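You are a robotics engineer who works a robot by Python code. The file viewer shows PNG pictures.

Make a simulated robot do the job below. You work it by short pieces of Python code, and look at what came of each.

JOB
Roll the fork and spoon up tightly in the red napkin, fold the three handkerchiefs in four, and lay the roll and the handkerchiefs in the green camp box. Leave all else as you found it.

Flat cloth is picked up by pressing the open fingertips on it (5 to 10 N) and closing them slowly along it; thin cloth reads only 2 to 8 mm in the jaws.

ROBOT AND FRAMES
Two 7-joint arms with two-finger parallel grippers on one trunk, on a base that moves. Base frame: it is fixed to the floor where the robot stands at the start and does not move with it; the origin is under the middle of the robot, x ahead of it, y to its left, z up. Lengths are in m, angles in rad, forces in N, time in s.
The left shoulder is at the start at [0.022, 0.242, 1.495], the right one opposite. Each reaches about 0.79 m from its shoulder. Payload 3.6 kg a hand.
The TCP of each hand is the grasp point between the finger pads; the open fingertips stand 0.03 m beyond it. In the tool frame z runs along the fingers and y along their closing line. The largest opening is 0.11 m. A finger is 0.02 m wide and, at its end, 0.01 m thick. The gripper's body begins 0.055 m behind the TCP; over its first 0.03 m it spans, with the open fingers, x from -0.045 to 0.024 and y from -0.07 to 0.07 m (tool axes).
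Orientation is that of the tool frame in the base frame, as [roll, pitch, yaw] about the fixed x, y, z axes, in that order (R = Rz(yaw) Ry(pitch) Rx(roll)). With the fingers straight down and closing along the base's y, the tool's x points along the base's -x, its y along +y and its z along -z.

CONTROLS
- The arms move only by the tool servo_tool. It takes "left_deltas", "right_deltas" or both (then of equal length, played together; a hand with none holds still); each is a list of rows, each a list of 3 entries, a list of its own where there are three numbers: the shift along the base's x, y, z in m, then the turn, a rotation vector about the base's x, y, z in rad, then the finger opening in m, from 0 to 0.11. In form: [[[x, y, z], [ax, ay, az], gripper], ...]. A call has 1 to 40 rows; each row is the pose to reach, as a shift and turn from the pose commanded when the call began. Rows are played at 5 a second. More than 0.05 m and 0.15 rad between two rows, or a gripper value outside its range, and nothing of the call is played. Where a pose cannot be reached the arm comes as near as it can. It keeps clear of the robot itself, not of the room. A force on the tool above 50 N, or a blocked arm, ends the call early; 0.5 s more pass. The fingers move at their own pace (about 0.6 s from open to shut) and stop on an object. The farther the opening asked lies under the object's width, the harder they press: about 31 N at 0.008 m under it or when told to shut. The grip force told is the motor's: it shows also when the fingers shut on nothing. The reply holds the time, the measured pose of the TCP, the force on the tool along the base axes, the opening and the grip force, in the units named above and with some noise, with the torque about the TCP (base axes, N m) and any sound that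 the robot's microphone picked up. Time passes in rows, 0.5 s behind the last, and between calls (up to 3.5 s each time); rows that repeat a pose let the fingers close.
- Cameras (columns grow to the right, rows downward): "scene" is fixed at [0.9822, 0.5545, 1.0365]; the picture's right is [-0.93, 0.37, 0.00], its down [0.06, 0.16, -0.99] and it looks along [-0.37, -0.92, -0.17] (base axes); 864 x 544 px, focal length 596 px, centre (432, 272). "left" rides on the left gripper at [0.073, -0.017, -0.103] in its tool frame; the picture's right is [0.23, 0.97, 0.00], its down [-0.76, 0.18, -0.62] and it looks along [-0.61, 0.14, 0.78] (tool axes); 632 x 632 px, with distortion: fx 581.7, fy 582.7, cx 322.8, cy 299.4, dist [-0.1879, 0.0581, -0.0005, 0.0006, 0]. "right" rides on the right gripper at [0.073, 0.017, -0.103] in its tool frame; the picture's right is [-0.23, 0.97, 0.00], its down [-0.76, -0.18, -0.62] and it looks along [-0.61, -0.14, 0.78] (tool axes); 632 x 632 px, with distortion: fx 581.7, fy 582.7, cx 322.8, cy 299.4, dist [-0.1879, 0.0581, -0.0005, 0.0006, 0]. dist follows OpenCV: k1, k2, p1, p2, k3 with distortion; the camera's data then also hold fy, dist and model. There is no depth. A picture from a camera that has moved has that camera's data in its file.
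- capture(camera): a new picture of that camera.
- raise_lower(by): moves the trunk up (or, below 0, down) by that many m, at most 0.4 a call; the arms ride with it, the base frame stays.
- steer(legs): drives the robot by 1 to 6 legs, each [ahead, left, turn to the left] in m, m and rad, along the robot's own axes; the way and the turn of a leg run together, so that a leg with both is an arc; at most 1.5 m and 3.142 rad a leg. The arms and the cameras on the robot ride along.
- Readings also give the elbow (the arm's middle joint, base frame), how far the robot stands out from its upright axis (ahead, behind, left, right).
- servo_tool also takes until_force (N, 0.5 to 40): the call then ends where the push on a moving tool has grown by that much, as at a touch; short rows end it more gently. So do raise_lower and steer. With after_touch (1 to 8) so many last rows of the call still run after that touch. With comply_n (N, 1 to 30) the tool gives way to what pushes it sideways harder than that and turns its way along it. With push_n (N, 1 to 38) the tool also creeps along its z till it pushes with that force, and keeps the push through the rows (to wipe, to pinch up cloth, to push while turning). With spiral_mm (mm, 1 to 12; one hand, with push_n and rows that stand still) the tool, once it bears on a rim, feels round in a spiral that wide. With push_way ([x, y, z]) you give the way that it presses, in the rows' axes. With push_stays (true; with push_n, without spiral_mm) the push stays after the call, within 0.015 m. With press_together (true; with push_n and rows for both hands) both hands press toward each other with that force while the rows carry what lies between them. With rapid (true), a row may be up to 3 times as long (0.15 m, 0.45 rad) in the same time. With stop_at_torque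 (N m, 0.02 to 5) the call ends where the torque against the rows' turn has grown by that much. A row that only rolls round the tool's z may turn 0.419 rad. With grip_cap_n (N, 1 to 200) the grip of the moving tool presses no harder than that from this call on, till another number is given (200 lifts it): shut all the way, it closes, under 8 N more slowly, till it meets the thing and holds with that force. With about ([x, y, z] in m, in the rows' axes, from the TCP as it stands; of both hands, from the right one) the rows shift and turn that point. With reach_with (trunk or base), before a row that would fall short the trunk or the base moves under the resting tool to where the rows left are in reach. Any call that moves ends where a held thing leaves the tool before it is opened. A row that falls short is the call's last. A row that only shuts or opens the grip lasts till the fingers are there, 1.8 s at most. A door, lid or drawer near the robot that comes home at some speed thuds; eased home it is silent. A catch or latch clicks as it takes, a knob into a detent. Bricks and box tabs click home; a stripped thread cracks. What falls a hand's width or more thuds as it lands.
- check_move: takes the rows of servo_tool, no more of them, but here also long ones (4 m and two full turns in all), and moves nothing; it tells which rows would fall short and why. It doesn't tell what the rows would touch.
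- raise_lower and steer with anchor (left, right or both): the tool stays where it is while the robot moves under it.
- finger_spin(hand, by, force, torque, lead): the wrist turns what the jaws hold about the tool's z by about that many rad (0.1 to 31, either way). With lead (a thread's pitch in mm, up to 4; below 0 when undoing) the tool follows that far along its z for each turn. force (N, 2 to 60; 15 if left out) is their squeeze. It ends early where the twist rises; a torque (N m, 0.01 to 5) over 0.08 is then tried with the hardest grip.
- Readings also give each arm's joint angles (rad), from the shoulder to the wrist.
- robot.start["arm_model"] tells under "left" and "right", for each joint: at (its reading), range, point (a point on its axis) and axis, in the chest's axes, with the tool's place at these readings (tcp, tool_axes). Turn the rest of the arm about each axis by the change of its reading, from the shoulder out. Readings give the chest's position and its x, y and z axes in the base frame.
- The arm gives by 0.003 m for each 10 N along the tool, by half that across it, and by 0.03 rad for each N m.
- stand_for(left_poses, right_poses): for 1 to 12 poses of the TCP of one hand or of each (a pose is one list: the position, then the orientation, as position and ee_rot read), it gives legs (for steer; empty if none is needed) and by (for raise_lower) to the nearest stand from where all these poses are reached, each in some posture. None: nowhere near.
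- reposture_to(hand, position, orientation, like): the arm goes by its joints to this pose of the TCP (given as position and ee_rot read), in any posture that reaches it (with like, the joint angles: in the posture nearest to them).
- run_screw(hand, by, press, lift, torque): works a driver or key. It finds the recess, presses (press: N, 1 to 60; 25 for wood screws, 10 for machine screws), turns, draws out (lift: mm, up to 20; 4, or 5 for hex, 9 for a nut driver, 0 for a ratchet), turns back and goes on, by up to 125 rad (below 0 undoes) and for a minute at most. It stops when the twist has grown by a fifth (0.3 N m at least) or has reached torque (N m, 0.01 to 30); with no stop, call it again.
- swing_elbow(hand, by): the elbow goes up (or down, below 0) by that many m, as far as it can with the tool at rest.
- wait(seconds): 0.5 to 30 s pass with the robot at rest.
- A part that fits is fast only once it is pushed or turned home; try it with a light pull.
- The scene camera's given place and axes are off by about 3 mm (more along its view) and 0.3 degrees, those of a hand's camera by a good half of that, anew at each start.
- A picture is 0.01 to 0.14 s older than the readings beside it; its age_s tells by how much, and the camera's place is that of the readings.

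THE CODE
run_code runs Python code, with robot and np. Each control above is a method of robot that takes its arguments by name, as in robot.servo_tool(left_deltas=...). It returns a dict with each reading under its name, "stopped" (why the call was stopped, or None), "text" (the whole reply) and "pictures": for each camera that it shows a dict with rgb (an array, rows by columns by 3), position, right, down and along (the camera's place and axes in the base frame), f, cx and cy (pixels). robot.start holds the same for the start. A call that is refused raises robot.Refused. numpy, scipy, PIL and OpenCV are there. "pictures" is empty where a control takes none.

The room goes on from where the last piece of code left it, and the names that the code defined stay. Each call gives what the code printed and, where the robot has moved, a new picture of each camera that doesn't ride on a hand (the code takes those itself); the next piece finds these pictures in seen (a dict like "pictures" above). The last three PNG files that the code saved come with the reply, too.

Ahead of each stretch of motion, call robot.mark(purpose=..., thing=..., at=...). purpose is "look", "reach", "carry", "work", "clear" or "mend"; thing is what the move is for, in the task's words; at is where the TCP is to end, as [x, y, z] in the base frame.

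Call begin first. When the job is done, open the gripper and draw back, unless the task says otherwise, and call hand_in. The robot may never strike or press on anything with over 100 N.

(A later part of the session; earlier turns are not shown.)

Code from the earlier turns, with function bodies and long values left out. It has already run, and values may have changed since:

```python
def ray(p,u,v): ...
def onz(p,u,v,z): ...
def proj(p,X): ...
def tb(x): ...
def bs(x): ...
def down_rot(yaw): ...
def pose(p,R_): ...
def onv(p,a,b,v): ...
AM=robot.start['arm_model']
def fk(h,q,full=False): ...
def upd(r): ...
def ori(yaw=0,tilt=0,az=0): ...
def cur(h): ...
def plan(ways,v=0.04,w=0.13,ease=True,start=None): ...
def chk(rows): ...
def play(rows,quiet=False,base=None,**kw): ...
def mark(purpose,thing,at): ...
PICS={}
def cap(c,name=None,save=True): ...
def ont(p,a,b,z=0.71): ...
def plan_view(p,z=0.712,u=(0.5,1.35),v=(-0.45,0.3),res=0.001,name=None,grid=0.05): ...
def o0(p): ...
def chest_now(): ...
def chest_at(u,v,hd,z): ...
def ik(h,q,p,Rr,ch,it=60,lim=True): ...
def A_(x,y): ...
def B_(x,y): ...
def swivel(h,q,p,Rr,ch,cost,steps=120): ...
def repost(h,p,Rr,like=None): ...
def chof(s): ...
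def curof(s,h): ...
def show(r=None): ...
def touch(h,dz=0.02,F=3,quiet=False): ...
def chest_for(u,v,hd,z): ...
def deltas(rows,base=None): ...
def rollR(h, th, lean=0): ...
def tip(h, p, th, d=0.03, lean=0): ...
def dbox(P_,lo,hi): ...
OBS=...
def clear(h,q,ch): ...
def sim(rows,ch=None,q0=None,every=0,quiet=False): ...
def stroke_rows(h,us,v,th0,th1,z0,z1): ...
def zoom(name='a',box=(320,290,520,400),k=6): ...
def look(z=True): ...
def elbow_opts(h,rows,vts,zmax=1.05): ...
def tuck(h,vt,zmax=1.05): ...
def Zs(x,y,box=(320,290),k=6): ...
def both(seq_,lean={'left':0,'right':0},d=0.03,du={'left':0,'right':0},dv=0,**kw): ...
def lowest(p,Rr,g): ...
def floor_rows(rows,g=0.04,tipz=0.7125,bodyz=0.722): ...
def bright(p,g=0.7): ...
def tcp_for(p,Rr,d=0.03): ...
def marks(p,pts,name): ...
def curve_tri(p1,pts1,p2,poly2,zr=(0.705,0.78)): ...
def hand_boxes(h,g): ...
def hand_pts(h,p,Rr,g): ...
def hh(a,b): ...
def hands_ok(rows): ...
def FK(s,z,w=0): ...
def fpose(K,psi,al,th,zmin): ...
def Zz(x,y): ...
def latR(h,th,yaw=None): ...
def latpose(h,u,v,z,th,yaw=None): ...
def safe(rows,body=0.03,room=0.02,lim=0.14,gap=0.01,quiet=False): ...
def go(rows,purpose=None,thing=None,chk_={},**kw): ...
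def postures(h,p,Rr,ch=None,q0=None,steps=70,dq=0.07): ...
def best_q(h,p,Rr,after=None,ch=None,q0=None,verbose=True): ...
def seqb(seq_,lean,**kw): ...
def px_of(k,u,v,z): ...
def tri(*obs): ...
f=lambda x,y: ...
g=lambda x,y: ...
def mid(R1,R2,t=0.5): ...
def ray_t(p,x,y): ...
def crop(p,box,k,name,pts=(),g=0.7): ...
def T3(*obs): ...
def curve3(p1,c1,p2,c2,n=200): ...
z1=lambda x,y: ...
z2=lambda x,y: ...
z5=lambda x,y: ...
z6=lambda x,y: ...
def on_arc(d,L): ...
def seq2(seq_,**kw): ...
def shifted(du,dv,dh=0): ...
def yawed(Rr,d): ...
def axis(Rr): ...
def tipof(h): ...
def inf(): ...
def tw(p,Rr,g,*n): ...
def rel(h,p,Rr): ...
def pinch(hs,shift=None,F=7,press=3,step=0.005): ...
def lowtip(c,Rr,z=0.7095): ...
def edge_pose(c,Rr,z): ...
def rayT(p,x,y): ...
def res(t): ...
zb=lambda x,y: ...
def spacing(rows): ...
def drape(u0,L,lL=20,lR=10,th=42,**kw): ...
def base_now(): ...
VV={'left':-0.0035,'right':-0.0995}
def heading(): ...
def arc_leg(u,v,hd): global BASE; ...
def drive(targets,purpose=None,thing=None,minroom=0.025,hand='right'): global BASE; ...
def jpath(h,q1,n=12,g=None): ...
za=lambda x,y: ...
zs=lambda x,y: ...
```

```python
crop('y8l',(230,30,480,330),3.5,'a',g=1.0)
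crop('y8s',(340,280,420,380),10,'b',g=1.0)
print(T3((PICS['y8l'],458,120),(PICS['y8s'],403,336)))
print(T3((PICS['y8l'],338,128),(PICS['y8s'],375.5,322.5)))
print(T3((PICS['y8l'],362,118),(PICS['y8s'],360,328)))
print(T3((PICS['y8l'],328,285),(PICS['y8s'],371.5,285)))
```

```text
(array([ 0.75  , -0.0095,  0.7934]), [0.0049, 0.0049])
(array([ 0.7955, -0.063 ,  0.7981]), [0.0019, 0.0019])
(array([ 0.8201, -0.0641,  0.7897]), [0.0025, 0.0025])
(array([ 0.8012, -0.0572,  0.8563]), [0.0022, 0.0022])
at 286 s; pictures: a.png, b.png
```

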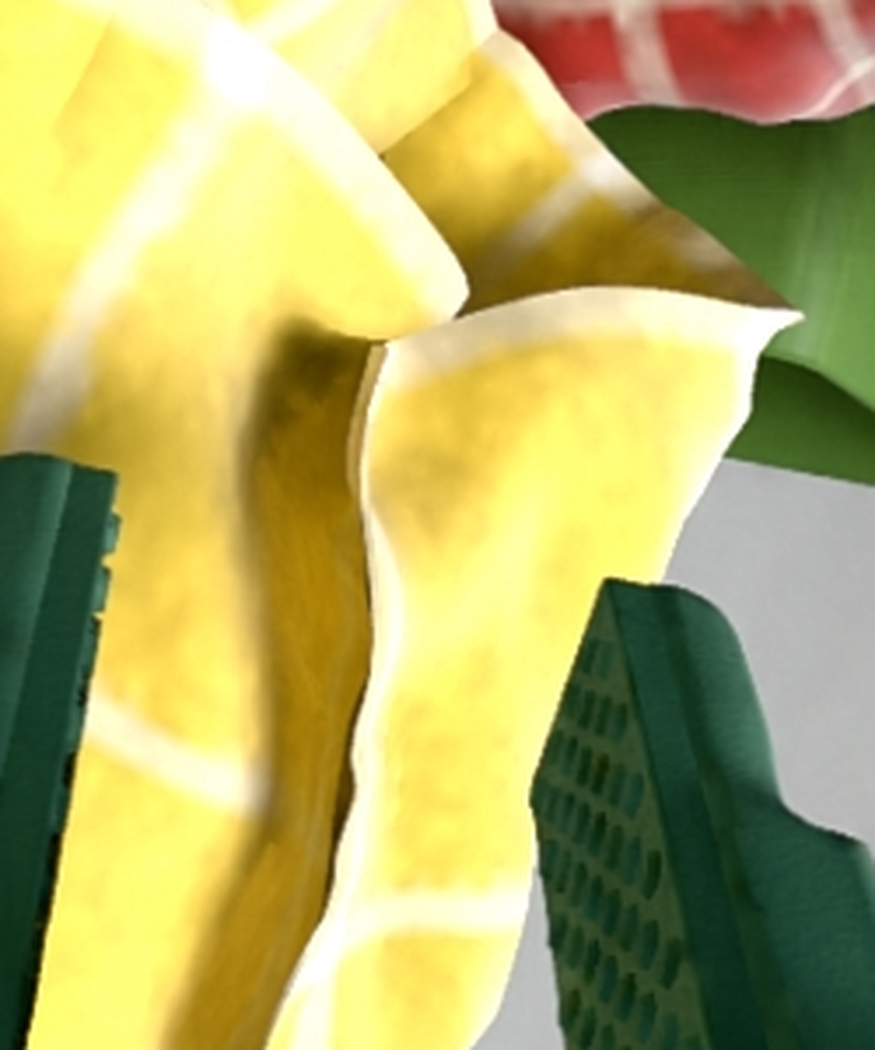

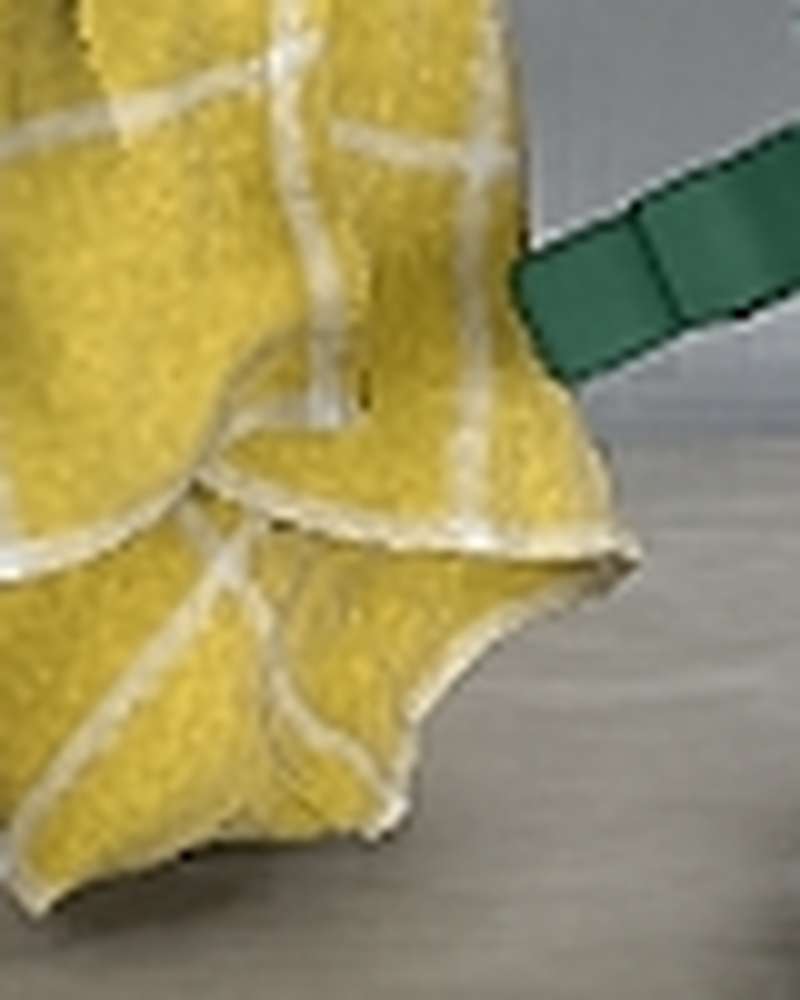

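```python
sc=lambda L:[(340+x/10-.5,280+y/10-.5) for x,y in L]
lf=lambda L:[(230+x/3.5-.5,30+y/3.5-.5) for x,y in L]
Sx=PICS['y8s'];Lp=PICS['y8l']
def match(pa,A,pb,B):
    B=np.array(B,float);t=np.linspace(0,len(B)-1,200);Bi=np.stack([np.interp(t,np.arange(len(B)),B[:,j]) for j in(0,1)],1)
    for a in A:
        res=[T3((pa,*a),(pb,*b)) for b in Bi];e=np.array([r[1][0] for r in res]);
        idx=[i for i in range(len(e)) if (i==0 or e[i]<=e[i-1]) and (i==len(e)-1 or e[i]<e[i+1]) and e[i]<0.004]
        print(np.round(a,0),[(res[i][0].round(3).tolist(),e[i]) for i in idx][:3])
print('front hem');match(Sx,sc([(355,425),(300,428),(240,438),(205,475),(130,540),(0,582)])+[(317,345)],Lp,lf([(385,345),(460,315),(540,295),(620,287),(720,297),(803,316)]))
print('other hem');match(Sx,sc([(215,490),(300,520),(400,548),(470,558),(560,565),(635,560)]),Lp,lf([(468,295),(440,230),(380,160),(300,80),(200,0)])+[(240,5),(215,0)])
print('front edge');match(Sx,sc([(355,425),(345,330),(325,230),(305,130),(310,30)]),Lp,lf([(385,345),(362,430),(365,500),(372,650),(355,760),(345,850),(310,940),(270,1040)]))
```

```text
front hem
[375. 322.] [([0.796, -0.062, 0.798], np.float64(0.0011)), ([0.796, -0.062, 0.798], np.float64(0.0009)), ([0.796, -0.06, 0.798], np.float64(0.0005))]
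[370. 322.] [([0.805, -0.063, 0.797], np.float64(0.0001)), ([0.804, -0.062, 0.797], np.float64(0.0003)), ([0.805, -0.062, 0.797], np.float64(0.0005))]
[364. 323.] [([0.815, -0.071, 0.795], np.float64(0.0021)), ([0.815, -0.067, 0.794], np.float64(0.0009)), ([0.815, -0.066, 0.794], np.float64(0.0008))]
[360. 327.] [([0.821, -0.067, 0.79], np.float64(0.0027)), ([0.821, -0.065, 0.79], np.float64(0.002)), ([0.821, -0.064, 0.79], np.float64(0.0018))]
[352. 334.] [([0.832, -0.062, 0.783], np.float64(0.0039)), ([0.832, -0.06, 0.783], np.float64(0.0035)), ([0.832, -0.058, 0.783], np.float64(0.0031))]
[340. 338.] [([0.849, -0.035, 0.781], np.float64(0.0013)), ([0.849, -0.035, 0.781], np.float64(0.0012))]
[317 345] []
other hem
[361. 328.] [([0.819, -0.064, 0.788], np.float64(0.002)), ([0.819, -0.068, 0.785], np.float64(0.0002)), ([0.819, -0.068, 0.785], np.float64(0.0002))]
[370. 332.] [([0.805, -0.066, 0.782], np.float64(0.0014)), ([0.805, -0.067, 0.782], np.float64(0.0012)), ([0.806, -0.07, 0.78], np.float64(0.0006))]
[380. 334.] [([0.789, -0.062, 0.78], np.float64(0.0033)), ([0.79, -0.073, 0.775], np.float64(0.0014)), ([0.79, -0.074, 0.775], np.float64(0.0012))]
[386. 335.] [([0.778, -0.066, 0.777], np.float64(0.0028)), ([0.778, -0.068, 0.776], np.float64(0.0026)), ([0.779, -0.081, 0.771], np.float64(0.0011))]
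[396. 336.] [([0.763, -0.057, 0.779], np.float64(0.0039)), ([0.763, -0.06, 0.778], np.float64(0.0036)), ([0.763, -0.064, 0.777], np.float64(0.0031))]
[403. 336.] [([0.751, -0.059, 0.779], np.float64(0.0034)), ([0.751, -0.064, 0.777], np.float64(0.0029)), ([0.751, -0.066, 0.776], np.float64(0.0028))]
front edge
[375. 322.] [([0.796, -0.062, 0.799], np.float64(0.0012))]
[374. 312.] [([0.797, -0.062, 0.812], np.float64(0.0008)), ([0.798, -0.062, 0.813], np.float64(0.0006)), ([0.797, -0.061, 0.813], np.float64(0.0007))]
[372. 302.] [([0.8, -0.059, 0.83], np.float64(0.0005)), ([0.8, -0.058, 0.83], np.float64(0.0006))]
[370. 292.] [([0.802, -0.057, 0.846], np.float64(0.0005)), ([0.802, -0.057, 0.847], np.float64(0.0006)), ([0.802, -0.056, 0.848], np.float64(0.0017))]
[370. 282.] [([0.801, -0.058, 0.862], np.float64(0.001)), ([0.801, -0.058, 0.862], np.float64(0.001)), ([0.801, -0.058, 0.863], np.float64(0.0013))]
at 286 s; pictures: none, as the robot has not moved
```

```python
p,R_=cur('left');M=R_.as_matrix()
pts=[p+0.03*M[:,2]+s*0.01*M[:,0]+0.027*M[:,1] for s in(1,-1)]+[p+0.03*M[:,2]+s*0.01*M[:,0]+0.017*M[:,1] for s in(1,-1)]
crop('y8s',(370,280,450,340),10,'b',pts=pts,g=1.0)
print(np.round(pts,4))
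pts=[p+0.03*M[:,2]+s*0.01*M[:,0]+k*0.017*M[:,1] for s in(1,-1) for k in(1,-1)]
crop('y8l',(200,80,480,330),3,'a',pts=pts,g=1.0);
```

```text
[[ 0.7602 -0.0152  0.8162]
 [ 0.7679 -0.0199  0.834 ]
 [ 0.7549 -0.0237  0.8163]
 [ 0.7626 -0.0284  0.8341]]
at 286 s; pictures: b.png, a.png
```

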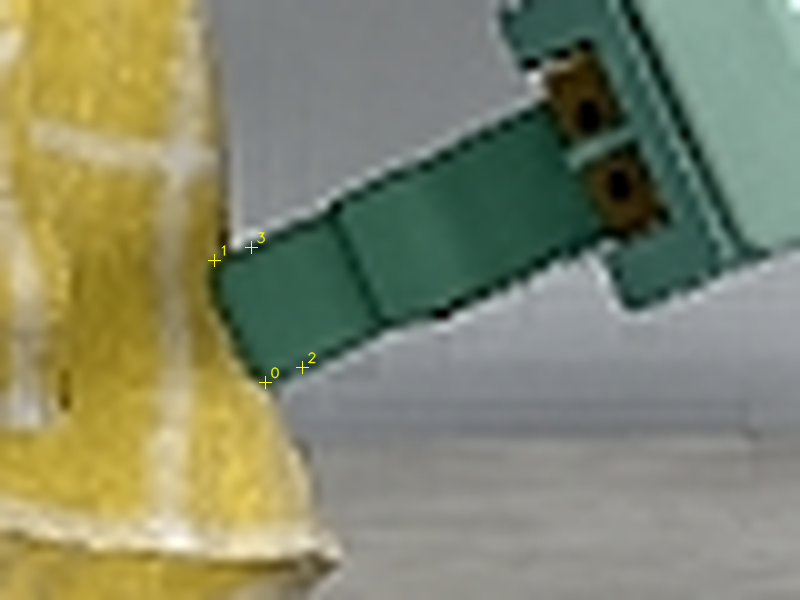

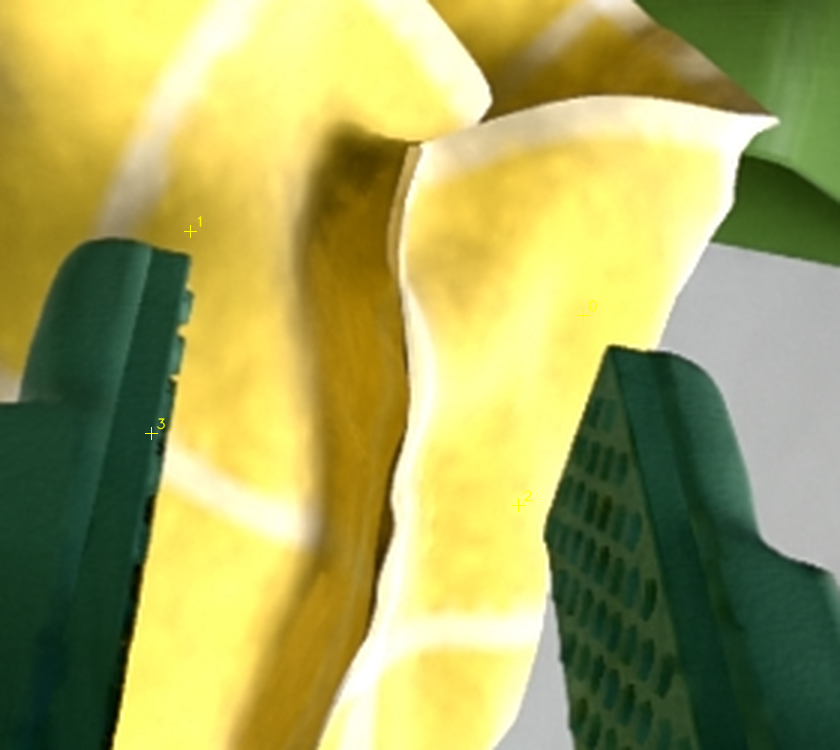

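```python
RLb=ori(-16,63,-16)
rows=plan({'left':[tw((0.784,-0.052,0.815),ori(-20,63,-20),0.024,3),tw((0.815,-0.0625,0.803),RLb,0.023,4)]},v=0.02,w=0.09)
r=go(rows,'reach','yellow handkerchief')
if r:
    cap('left','y9l');cap('scene','y9s',save=False);crop('y9s',(320,260,440,380),7,'b',g=1.0)
```

```text
left q [ 0.42 -0.23 -0.56  1.18 -0.37 -0.6   0.72] err 0.0000 elbow [0.382 0.142 0.937] room 0.067 body 0.024 limit 0.17
NOT SAFE left (np.float64(0.0), np.float64(0.067), np.float64(0.024), np.float64(0.17))
hands gap 0.109 (row 2), lowest body z 0.767, room 0.160
at 286 s; pictures: none, as the robot has not moved
```

```python
RLb=ori(-22,62,-24)
rows=plan({'left':[tw((0.784,-0.051,0.815),ori(-25,62,-26),0.024,3),tw((0.8145,-0.0635,0.803),RLb,0.023,4)]},v=0.02,w=0.09)
r=go(rows,'reach','yellow handkerchief')
if r:
    cap('left','y9l');cap('scene','y9s',save=False);crop('y9s',(320,260,440,380),7,'b',g=1.0)
```

```text
left q [ 0.49 -0.11 -0.67  1.21 -0.06 -0.6   0.59] err 0.0000 elbow [0.399 0.178 0.937] room 0.067 body 0.054 limit 0.29
hands gap 0.107 (row 2), lowest body z 0.769, room 0.157
  >> left joints allow a turn about the tool's z of: [5.76, -0.175]
l [ 0.7903 -0.053   0.8172] z [ 0.81 -0.36 -0.47] x [-0.44  0.16 -0.88] w 0.0241 g 0.0 F [0.2 0.4 0.6] elb [0.399 0.178 0.937] q [ 0.48 -0.11 -0.67  1.21 -0.05 -0.6   0.58]
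r [ 0.7985 -0.0762  1.0402] z [ 0.56 -0.47 -0.68] x [-0.64 -0.77 -0.  ] w 0.0019 g 24.7 F [ 0.9  0.8 -0.2] elb [ 0.522 -0.172  1.025] q [ 0.93 -0.19 -0.63  1.46  0.55 -2.6   0.59]
t 288.1 base [ 0.214 -0.02 ] 3.0 chest [ 0.259 -0.02   1.219] cx [ 0.991  0.052 -0.12 ]
at 288 s; pictures: scene, y9l.png, b.png
```

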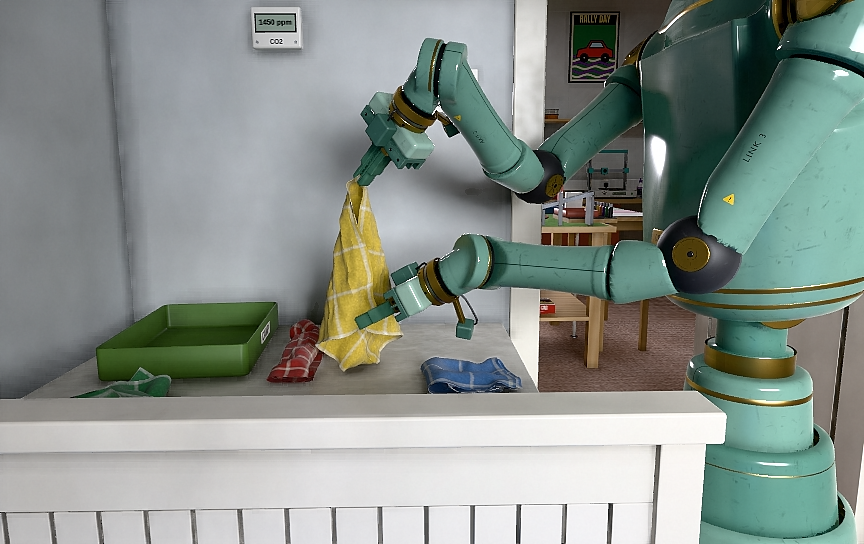

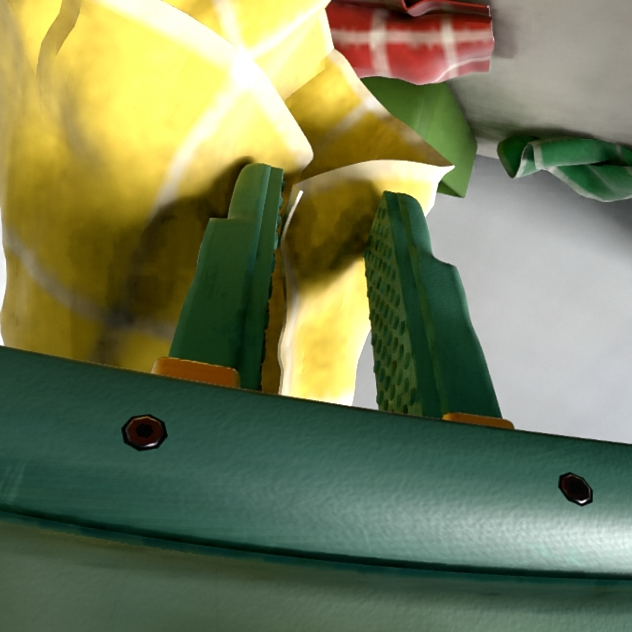

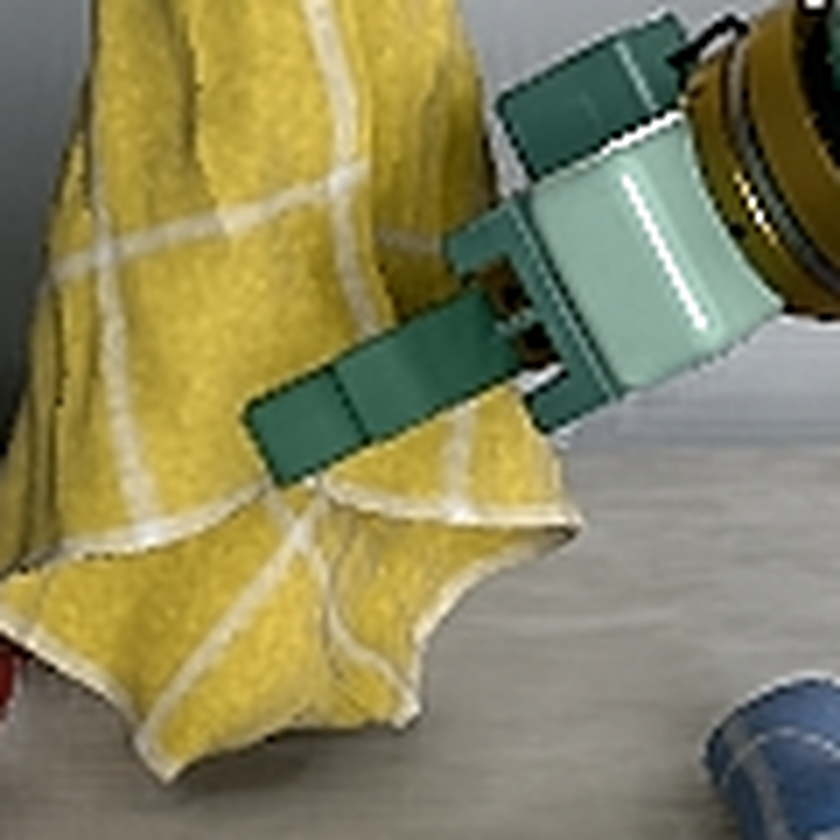

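```python
crop('y9l',(200,110,440,400),3.5,'a',g=1.0)
p,R_=cur('left');M=R_.as_matrix()
X,res=T3((PICS['y9l'],302,190),(PICS['y8l'],338,128));print(X,res,(X-p)@M)
X=np.array([0.796,-0.061,0.798]);print((X-p)@M, proj(PICS['y9l'],bs(X)[None]))
```

```text
[ 0.7907 -0.0608  0.8004] [0.0005, 0.0005] [ 0.01337201 -0.0065308   0.01104567]
[ 0.01310329 -0.00456126  0.01651729] [[312.27731001 181.03408694]]
at 288 s; pictures: a.png
```

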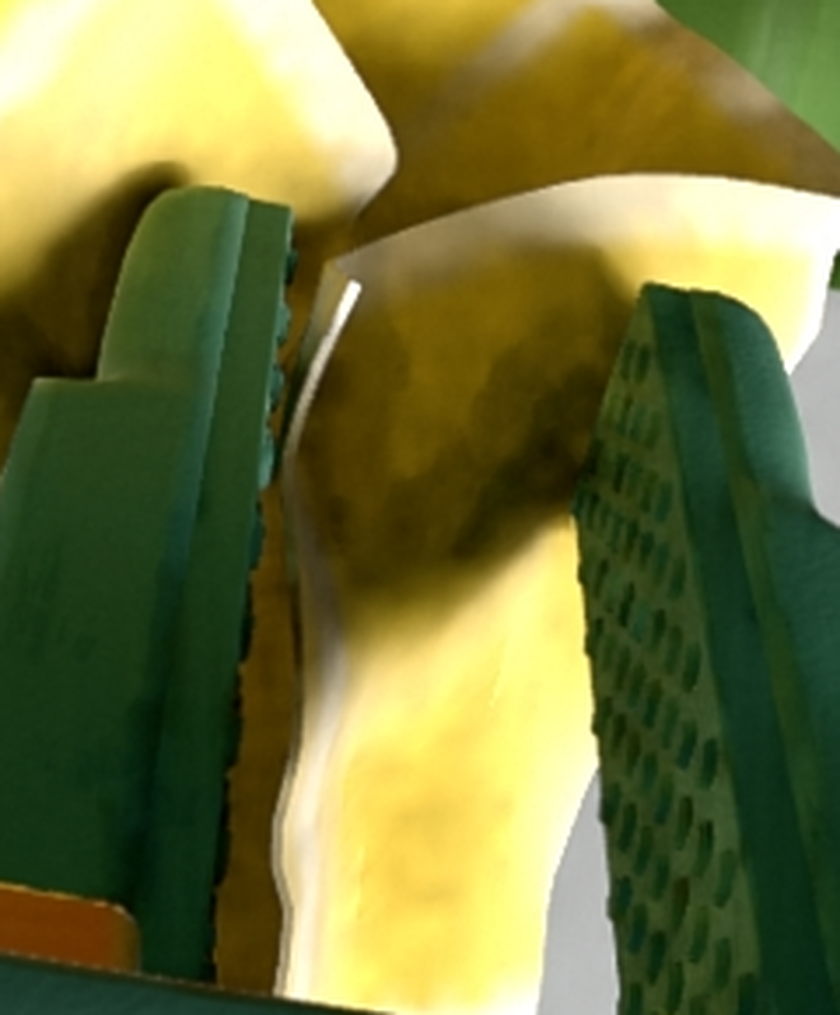

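```python
p,R_=cur('left');M=R_.as_matrix()
mark('reach','yellow handkerchief',p)
r=play({'left':[(p-0.002*M[:,1],R_,0.0)]})
cap('left','y10l');zoom('b',(300,150,520,400),4);
```

```text
>> left joints allow a turn about the tool's z of: [5.76, -0.175]
l [ 0.7898 -0.0541  0.8176] z [ 0.81 -0.36 -0.47] x [-0.44  0.16 -0.88] w 0.0019 g 31.1 F [-0.1  0.3  0.1] elb [0.399 0.176 0.937] q [ 0.48 -0.11 -0.67  1.22 -0.05 -0.61  0.58]
r [ 0.7986 -0.0759  1.0402] z [ 0.56 -0.47 -0.68] x [-0.64 -0.77 -0.  ] w 0.0019 g 25.0 F [ 0.9  0.8 -0.2] elb [ 0.522 -0.172  1.025] q [ 0.93 -0.19 -0.63  1.46  0.55 -2.6   0.59]
t 289.1 base [ 0.214 -0.02 ] 3.0 chest [ 0.258 -0.02   1.219] cx [ 0.991  0.052 -0.12 ]
at 290 s; pictures: scene, y10l.png, b.png
```

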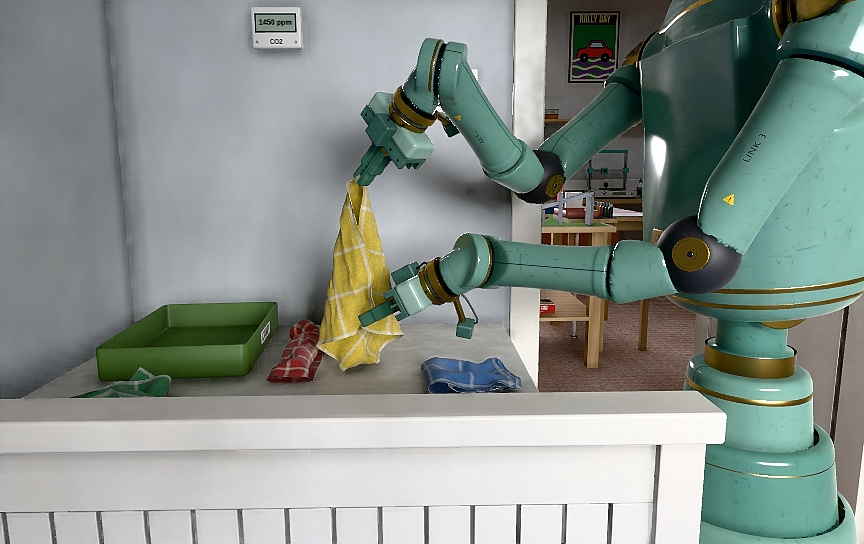

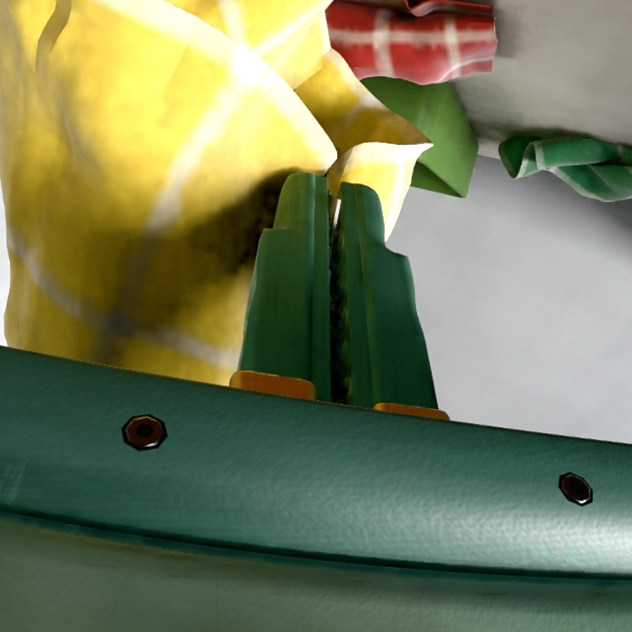

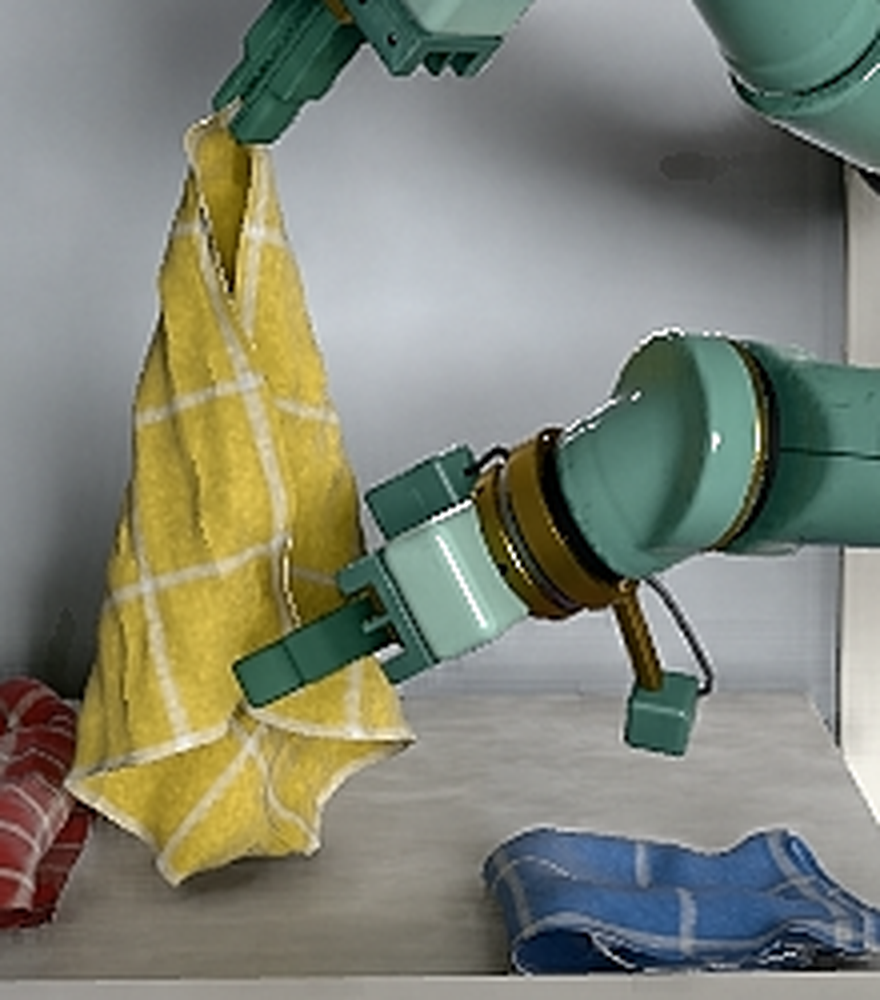

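```python
print(VV,tipof('left'),tipof('right'))
RL0=rollR('left',40,15);RR0=rollR('right',42,0)
Rl=cur('left')[1];Rr_=cur('right')[1]
for uh in(0.76,0.78,0.80):
    W={'left':[tw((0.795,0.02,0.87),mid(Rl,RL0,0.4),0),tw((uh,0.075,0.985),RL0,0)],
       'right':[tw((0.805,-0.11,1.02),mid(Rr_,RR0,0.4),0),tw((uh,-0.14,0.985),RR0,0)]}
    rows=plan(W,v=0.03,w=0.12);print(len(rows['left']),spacing(rows));safe(rows)
```

```text
{'left': -0.0035, 'right': -0.0995} [ 0.81394912 -0.06490299  0.80346144] [ 0.8155056  -0.08999716  1.01981234]
12 [0.21, 0.205, 0.202, 0.2, 0.199, 0.198, 0.197, 0.198, 0.2, 0.203, 0.209, 0.215]
left q [ 1.01  0.52 -0.98  1.99  1.11 -1.67 -0.07] err 0.0001 elbow [0.487 0.368 1.051] room 0.077 body 0.073 limit 0.39
right q [ 0.71  0.33 -0.64  2.1   0.96 -2.26  0.01] err 0.0000 elbow [ 0.481 -0.335  0.98 ] room -0.003 body 0.086 limit 0.25
NOT SAFE right (np.float64(0.0), np.float64(-0.003), np.float64(0.086), np.float64(0.25))
hands gap 0.083 (row 3), lowest body z 0.784, room 0.122
12 [0.21, 0.205, 0.202, 0.2, 0.199, 0.198, 0.197, 0.198, 0.2, 0.203, 0.209, 0.215]
left q [ 1.04  0.5  -0.98  1.91  1.11 -1.62 -0.13] err 0.0001 elbow [0.494 0.362 1.056] room 0.077 body 0.073 limit 0.39
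right q [ 0.76  0.34 -0.66  2.02  0.95 -2.18 -0.03] err 0.0000 elbow [ 0.492 -0.338  0.99 ] room -0.006 body 0.085 limit 0.25
NOT SAFE right (np.float64(0.0), np.float64(-0.006), np.float64(0.085), np.float64(0.25))
hands gap 0.083 (row 3), lowest body z 0.784, room 0.122
12 [0.21, 0.205, 0.202, 0.2, 0.199, 0.198, 0.197, 0.198, 0.2, 0.203, 0.209, 0.215]
left q [ 1.06  0.47 -0.99  1.82  1.11 -1.57 -0.19] err 0.0001 elbow [0.502 0.356 1.061] room 0.076 body 0.073 limit 0.39
right q [ 0.81  0.35 -0.68  1.94  0.94 -2.11 -0.07] err 0.0000 elbow [ 0.503 -0.339  1.   ] room -0.007 body 0.085 limit 0.25
NOT SAFE right (np.float64(0.0), np.float64(-0.007), np.float64(0.085), np.float64(0.25))
hands gap 0.084 (row 3), lowest body z 0.784, room 0.122
at 290 s; pictures: none, as the robot has not moved
```

```python
print(OBS); print(np.array(AM['right']['range']))
```

```text
[([0.46, -0.6, 0], [0.53, -0.4, 2]), ([0.5, -0.6, 0], [1.5, -0.416, 2]), ([0.41, 0.228, 0], [1.4, 0.295, 0.793]), ([0.54, -0.41, 0.6], [1.31, 0.23, 0.709]), ([1.34, -1, 0], [1.5, 1, 2]), ([0.6, -0.43, 1.15], [0.69, -0.4, 1.25])]
[[-1.15192  2.96706]
 [-0.40143  2.56563]
 [-2.56563  2.56563]
 [ 0.03491  2.51327]
 [-2.86234  2.86234]
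 [-2.86234  2.86234]
 [-3.00197  3.00197]]
at 290 s; pictures: none, as the robot has not moved
```

```python
BASE=base_now();print(BASE)
def drapeW(h,v,u0,L,Rh,Rs):
    zt=0.711+L
    return [tw((u0,v,zt+0.014),Rh,0,2),tw((u0+0.02,v,zt-0.011),Rh,0,3),tw((u0+0.10,v,zt-0.093),Rh,0,7),tw((u0+0.102,v,zt-0.122),Rh,0,3),tw((u0+0.042,v,0.762),Rs,0,5),tw((u0+0.015,v,0.726),Rs,0,3)]
for du in(0,0.04):
  ch,s=shifted(du,0,0)
  for yw in(0,-10,-20):
    for th in (42,50):
      Rh=yawed(rollR('right',th,0),yw);ph=tcp_for((0.75,-0.14,0.985),Rh)
      q0=ik('right',np.array([0.71,0.2,-0.64,2.1,0.96,-2.26,0.01]),ph,Rh,ch)[0]
      print(du,yw,th,end=' ');best_q('right',ph,Rh,after=drapeW('right',-0.14,0.748,0.235,Rh,Rh),ch=ch,q0=q0)
```

```text
[ 0.214 -0.02   0.   ]
0 0 42 best (array([ 0.47, -0.09, -0.31,  2.13,  0.58, -2.25, -0.52]), array([ 0.421, -0.216,  0.936]), array([0.048, 0.063, 0.309, 0.   ]))
0 0 50 best (array([ 0.38, -0.04, -0.36,  2.19,  0.39, -1.99, -0.61]), array([ 0.397, -0.232,  0.924]), array([0.052, 0.064, 0.323, 0.   ]))
0 -10 42 best (array([ 0.5 , -0.11, -0.38,  2.09,  0.48, -2.32, -0.3 ]), array([ 0.428, -0.209,  0.94 ]), array([0.049, 0.061, 0.295, 0.   ]))
0 -10 50 best (array([ 0.42, -0.05, -0.44,  2.13,  0.27, -2.09, -0.39]), array([ 0.406, -0.225,  0.928]), array([0.054, 0.063, 0.348, 0.   ]))
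0 -20 42 best (array([ 0.54, -0.12, -0.44,  2.02,  0.44, -2.43, -0.06]), array([ 0.438, -0.203,  0.947]), array([0.052, 0.061, 0.281, 0.   ]))
0 -20 50 best (array([ 0.48, -0.07, -0.52,  2.05,  0.23, -2.23, -0.13]), array([ 0.421, -0.218,  0.936]), array([0.059, 0.064, 0.336, 0.   ]))
0.04 0 42 best (array([ 0.37, -0.12, -0.34,  2.28,  0.57, -2.34, -0.49]), array([ 0.431, -0.208,  0.925]), array([0.034, 0.046, 0.237, 0.   ]))
0.04 0 50 best (array([ 0.28, -0.05, -0.4 ,  2.33,  0.36, -2.06, -0.6 ]), array([ 0.405, -0.229,  0.915]), array([0.039, 0.049, 0.188, 0.   ]))
0.04 -10 42 best (array([ 0.4 , -0.14, -0.41,  2.23,  0.46, -2.4 , -0.29]), array([ 0.437, -0.2  ,  0.929]), array([0.034, 0.044, 0.264, 0.   ]))
0.04 -10 50 best (array([ 0.32, -0.06, -0.49,  2.27,  0.25, -2.16, -0.37]), array([ 0.417, -0.222,  0.918]), array([0.039, 0.049, 0.246, 0.   ]))
0.04 -20 42 best (array([ 0.44, -0.14, -0.48,  2.16,  0.44, -2.53, -0.02]), array([ 0.449, -0.197,  0.934]), array([0.033, 0.047, 0.261, 0.   ]))
0.04 -20 50 best (array([ 0.38, -0.08, -0.56,  2.19,  0.2 , -2.3 , -0.11]), array([ 0.432, -0.214,  0.924]), array([0.044, 0.05 , 0.321, 0.   ]))
at 290 s; pictures: none, as the robot has not moved
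```

```python
for yw in(-8,-15,-22):
  for th in (42,50):
    for ln in(0,-8):
      for vv in(-0.14,-0.12):
        Rh=yawed(rollR('right',th,ln),yw)
        W=[tw((0.80,(vv-0.09)/2,1.015),mid(Rr_,Rh,0.4),0),tw((0.765,vv,0.985),Rh,0)]+drapeW('right',vv,0.748,0.235,Rh,Rh)
        rows=plan({'right':W},v=0.03,w=0.12);q=sim(rows,quiet=True);print(yw,th,ln,vv,inf())
```

```text
-8 42 0 -0.14 {'right': [0.0002, -0.006, 0.09, 0.27]}
-8 42 0 -0.12 {'right': [0.0002, 0.007, 0.089, 0.27]}
-8 42 -8 -0.14 {'right': [0.0002, 0.015, 0.088, 0.24]}
-8 42 -8 -0.12 {'right': [0.0002, 0.031, 0.086, 0.24]}
-8 50 0 -0.14 {'right': [0.0002, -0.029, 0.092, 0.29]}
-8 50 0 -0.12 {'right': [0.0002, -0.013, 0.091, 0.29]}
-8 50 -8 -0.14 {'right': [0.0002, -0.001, 0.09, 0.27]}
-8 50 -8 -0.12 {'right': [0.0002, 0.016, 0.088, 0.27]}
-15 42 0 -0.14 {'right': [0.0002, 0.007, 0.088, 0.26]}
-15 42 0 -0.12 {'right': [0.0002, 0.022, 0.086, 0.26]}
-15 42 -8 -0.14 {'right': [0.0002, 0.033, 0.086, 0.2]}
-15 42 -8 -0.12 {'right': [0.0002, 0.049, 0.084, 0.2]}
-15 50 0 -0.14 {'right': [0.0002, -0.007, 0.09, 0.27]}
-15 50 0 -0.12 {'right': [0.0002, 0.009, 0.088, 0.28]}
-15 50 -8 -0.14 {'right': [0.0002, 0.023, 0.088, 0.25]}
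-15 50 -8 -0.12 {'right': [0.0002, 0.04, 0.086, 0.26]}
-22 42 0 -0.14 {'right': [0.0002, 0.023, 0.086, 0.24]}
-22 42 0 -0.12 {'right': [0.0002, 0.039, 0.085, 0.24]}
-22 42 -8 -0.14 {'right': [0.0002, 0.052, 0.084, 0.15]}
-22 42 -8 -0.12 {'right': [0.0002, 0.069, 0.079, 0.15]}
-22 50 0 -0.14 {'right': [0.0002, 0.016, 0.088, 0.27]}
-22 50 0 -0.12 {'right': [0.0002, 0.033, 0.086, 0.27]}
-22 50 -8 -0.14 {'right': [0.0002, 0.048, 0.085, 0.22]}
-22 50 -8 -0.12 {'right': [0.0002, 0.065, 0.086, 0.22]}
at 290 s; pictures: none, as the robot has not moved
```

```python
W=[tw((0.795,0.025,0.865),mid(Rl,RL0,0.4),0),tw((0.765,0.075,0.985),RL0,0)]
rows=plan({'left':W+drapeW('left',0.08,0.748,0.235,RL0,rollR('left',42,10))},v=0.03,w=0.12);safe(rows)
rows=plan({'left':W},v=0.028,w=0.11)
print(len(rows['left']),[round(float(np.linalg.norm(a[0]+0.03*axis(a[1])-tipof('right'))),3) for a in rows['left']])
r=go(rows,'work','yellow handkerchief')
if r: look(False);zoom('b',(260,130,560,400),3)
```

```text
left q [ 0.64  0.36 -1.11  1.41  0.33 -0.95 -0.27] err 0.0002 elbow [0.421 0.317 0.962] room 0.077 body 0.074 limit 0.39
hands gap 0.018 (row 11), lowest body z 0.736, room 0.022
13 [0.21, 0.205, 0.201, 0.198, 0.194, 0.19, 0.186, 0.184, 0.182, 0.18, 0.179, 0.178, 0.176]
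left q [ 1.02  0.52 -0.99  1.97  1.11 -1.65 -0.08] err 0.0001 elbow [0.49  0.368 1.054] room 0.077 body 0.074 limit 0.40
hands gap 0.018 (row 12), lowest body z 0.784, room 0.114
  >> left joints allow a turn about the tool's z of: [2.269, -2.793]
l [0.7463 0.0827 1.0068] z [ 0.62 -0.26 -0.74] x [ 0.17  0.97 -0.2 ] w 0.0019 g 31.1 F [-0.1  0.2  0.3] elb [0.489 0.369 1.055] q [ 1.02  0.52 -1.    1.97  1.1  -1.65 -0.08]
r [ 0.7984 -0.0759  1.0402] z [ 0.56 -0.47 -0.68] x [-0.64 -0.77 -0.  ] w 0.0019 g 24.8 F [ 0.8  0.9 -0.1] elb [ 0.522 -0.173  1.026] q [ 0.93 -0.19 -0.64  1.45  0.55 -2.6   0.59]
t 292.5 base [ 0.214 -0.02 ] 3.0 chest [ 0.258 -0.02   1.22 ] cx [ 0.991  0.052 -0.12 ]
at 293 s; pictures: scene, l.png, r.png, b.png
```

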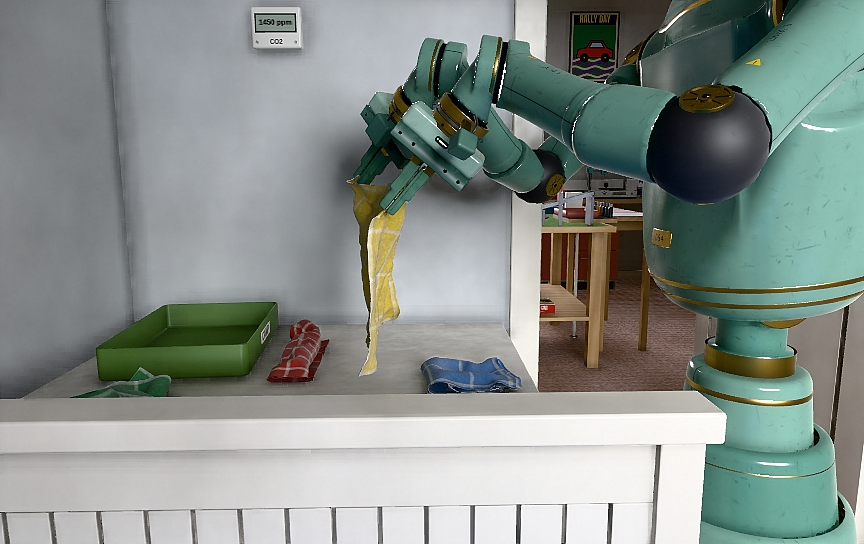

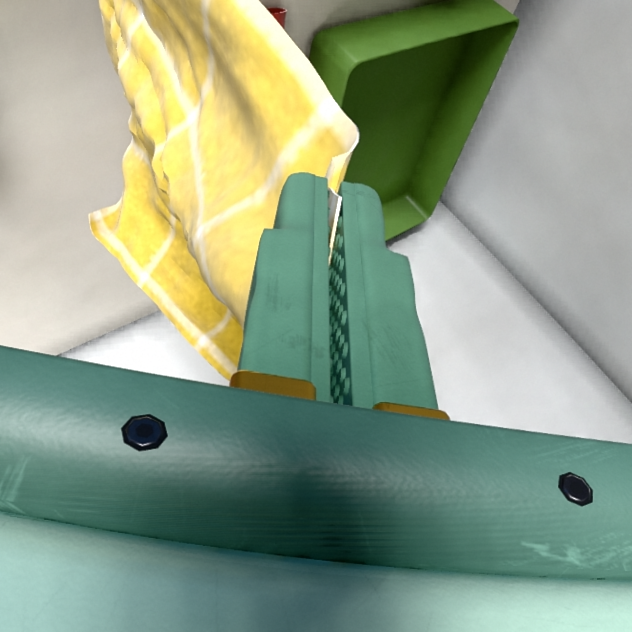

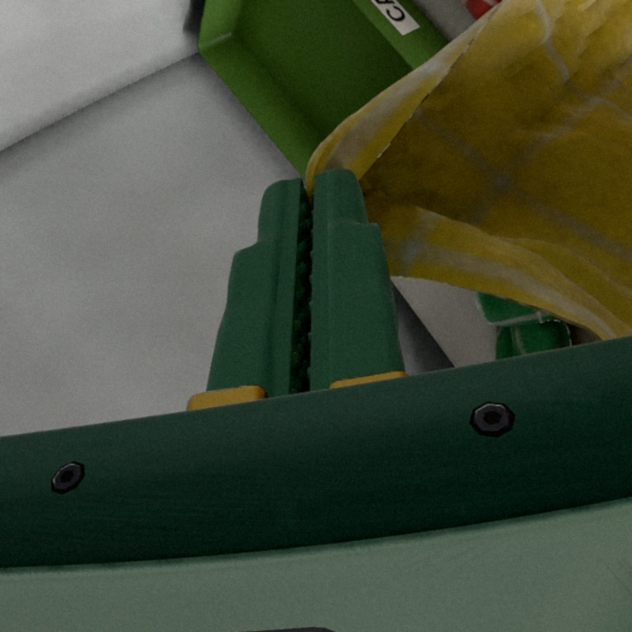

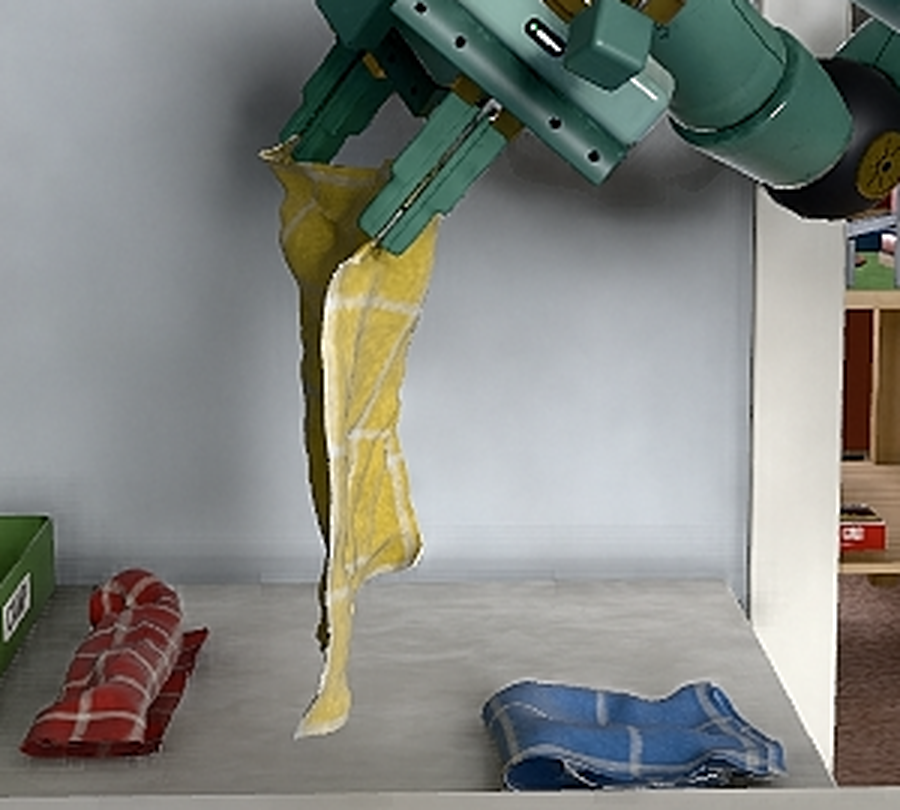

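```python
RRh=yawed(rollR('right',42,0),-5);ph=tcp_for((0.765,-0.142,0.985),RRh)
qb=best_q('right',ph,RRh,after=drapeW('right',-0.15,0.748,0.235,RRh,RRh))
jpath('right',qb)
```

```text
best (array([ 0.51, -0.11, -0.32,  2.06,  0.5 , -2.23, -0.46]), array([ 0.432, -0.21 ,  0.943]), array([0.05 , 0.063, 0.295, 0.   ]))
joint path room/body [0.124 0.063] tips [(0.808, -0.092, 1.007), (0.796, -0.099, 0.993), (0.784, -0.113, 0.986), (0.77, -0.134, 0.984)]
hands gap 0.027 (row 0), lowest body z 0.999, room 0.179
at 293 s; pictures: none, as the robot has not moved
```

```python
mark('work','yellow handkerchief',ph)
repost('right',ph,RRh,qb)
look(False);zoom('b',(260,130,560,400),3);print(tipof('left'),tipof('right'))
```

```text
l [0.7466 0.0824 1.0065] z [ 0.62 -0.26 -0.74] x [ 0.17  0.97 -0.2 ] w 0.0019 g 30.4 F [ 0.  -0.9  0. ] elb [0.489 0.369 1.055] q [ 1.02  0.52 -1.    1.97  1.1  -1.64 -0.08]
r [ 0.7454 -0.14    1.0073] z [ 0.67 -0.06 -0.74] x [-0.09 -1.   -0.  ] w 0.0019 g 24.9 F [0.6 2.1 0. ] elb [ 0.432 -0.209  0.943] q [ 0.51 -0.11 -0.31  2.06  0.5  -2.23 -0.46]
t 294.9 base [ 0.214 -0.02 ] 3.0 chest [ 0.258 -0.02   1.22 ] cx [ 0.991  0.052 -0.12 ]
[0.76533021 0.07460746 0.98437264] [ 0.76542848 -0.14173534  0.98499676]
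at 296 s; pictures: scene, l.png, r.png, b.png
```

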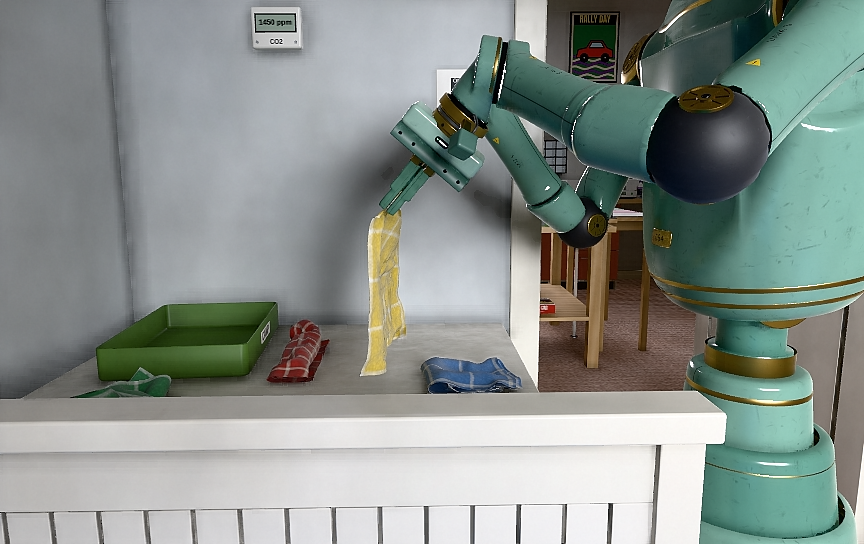

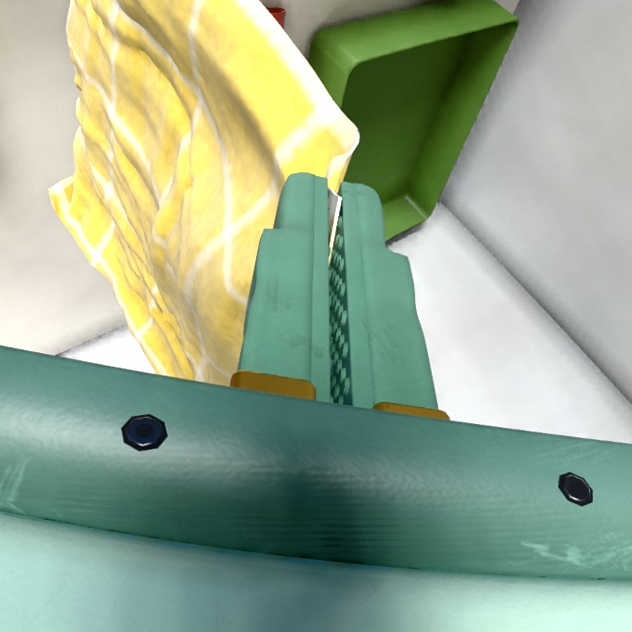

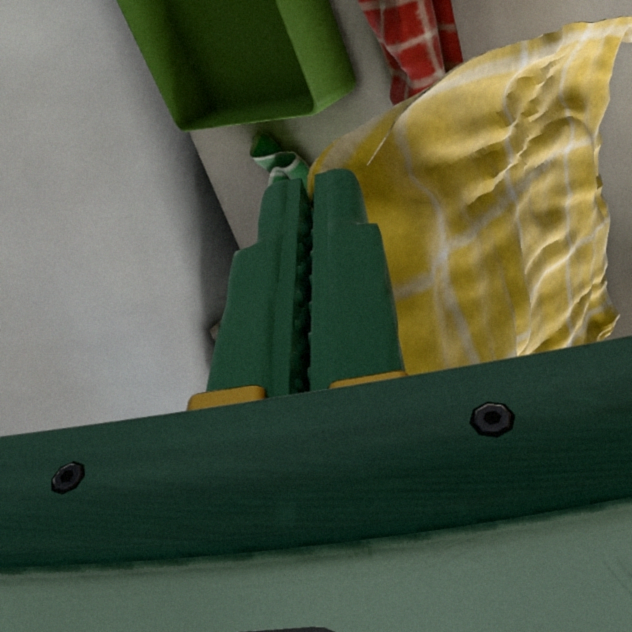

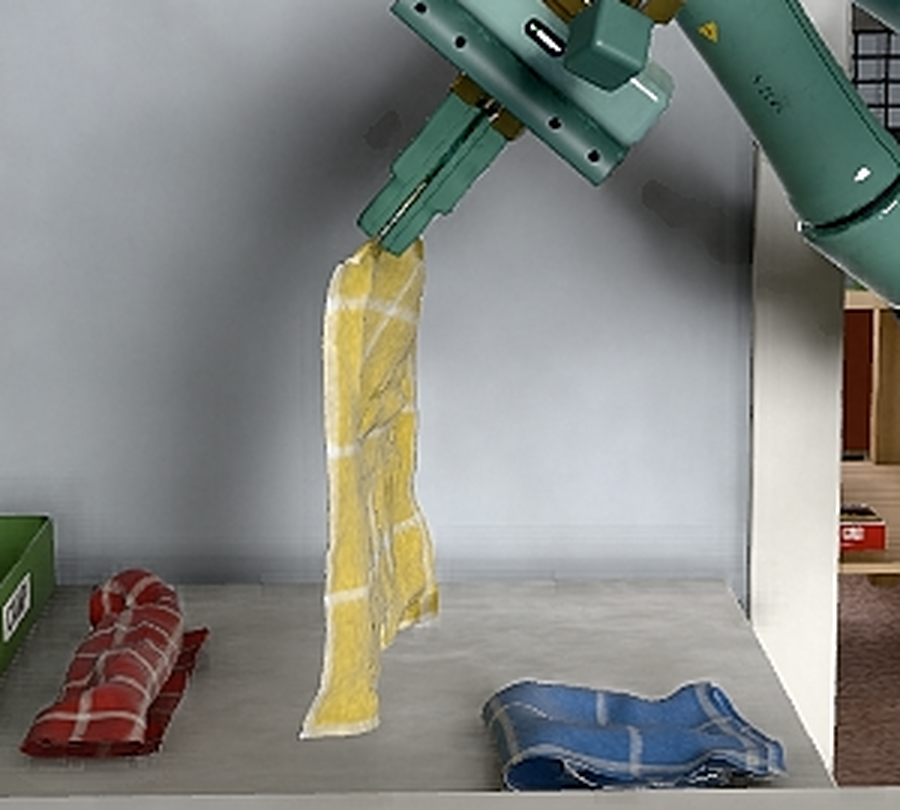

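```python
cap('right','r');Sx=PICS['sz']
crop(Sx,(345,290,425,390),9,'a',g=1.0);crop('r',(380,0,632,380),2.6,'b',g=0.6)
print('right-bottom',T3((Sx,405.5,338),(PICS['l'],51,189)))
print('left-bottom',T3((Sx,360,375.5),(PICS['r'],612,338)),onv(Sx,360,375.5,0.085))
```

```text
right-bottom (array([ 0.7503, -0.1184,  0.7541]), [0.0018, 0.0018])
left-bottom (array([0.7922, 0.0993, 0.7611]), [0.0136, 0.0136]) [0.806 0.085 0.761]
at 296 s; pictures: r.png, a.png, b.png
```

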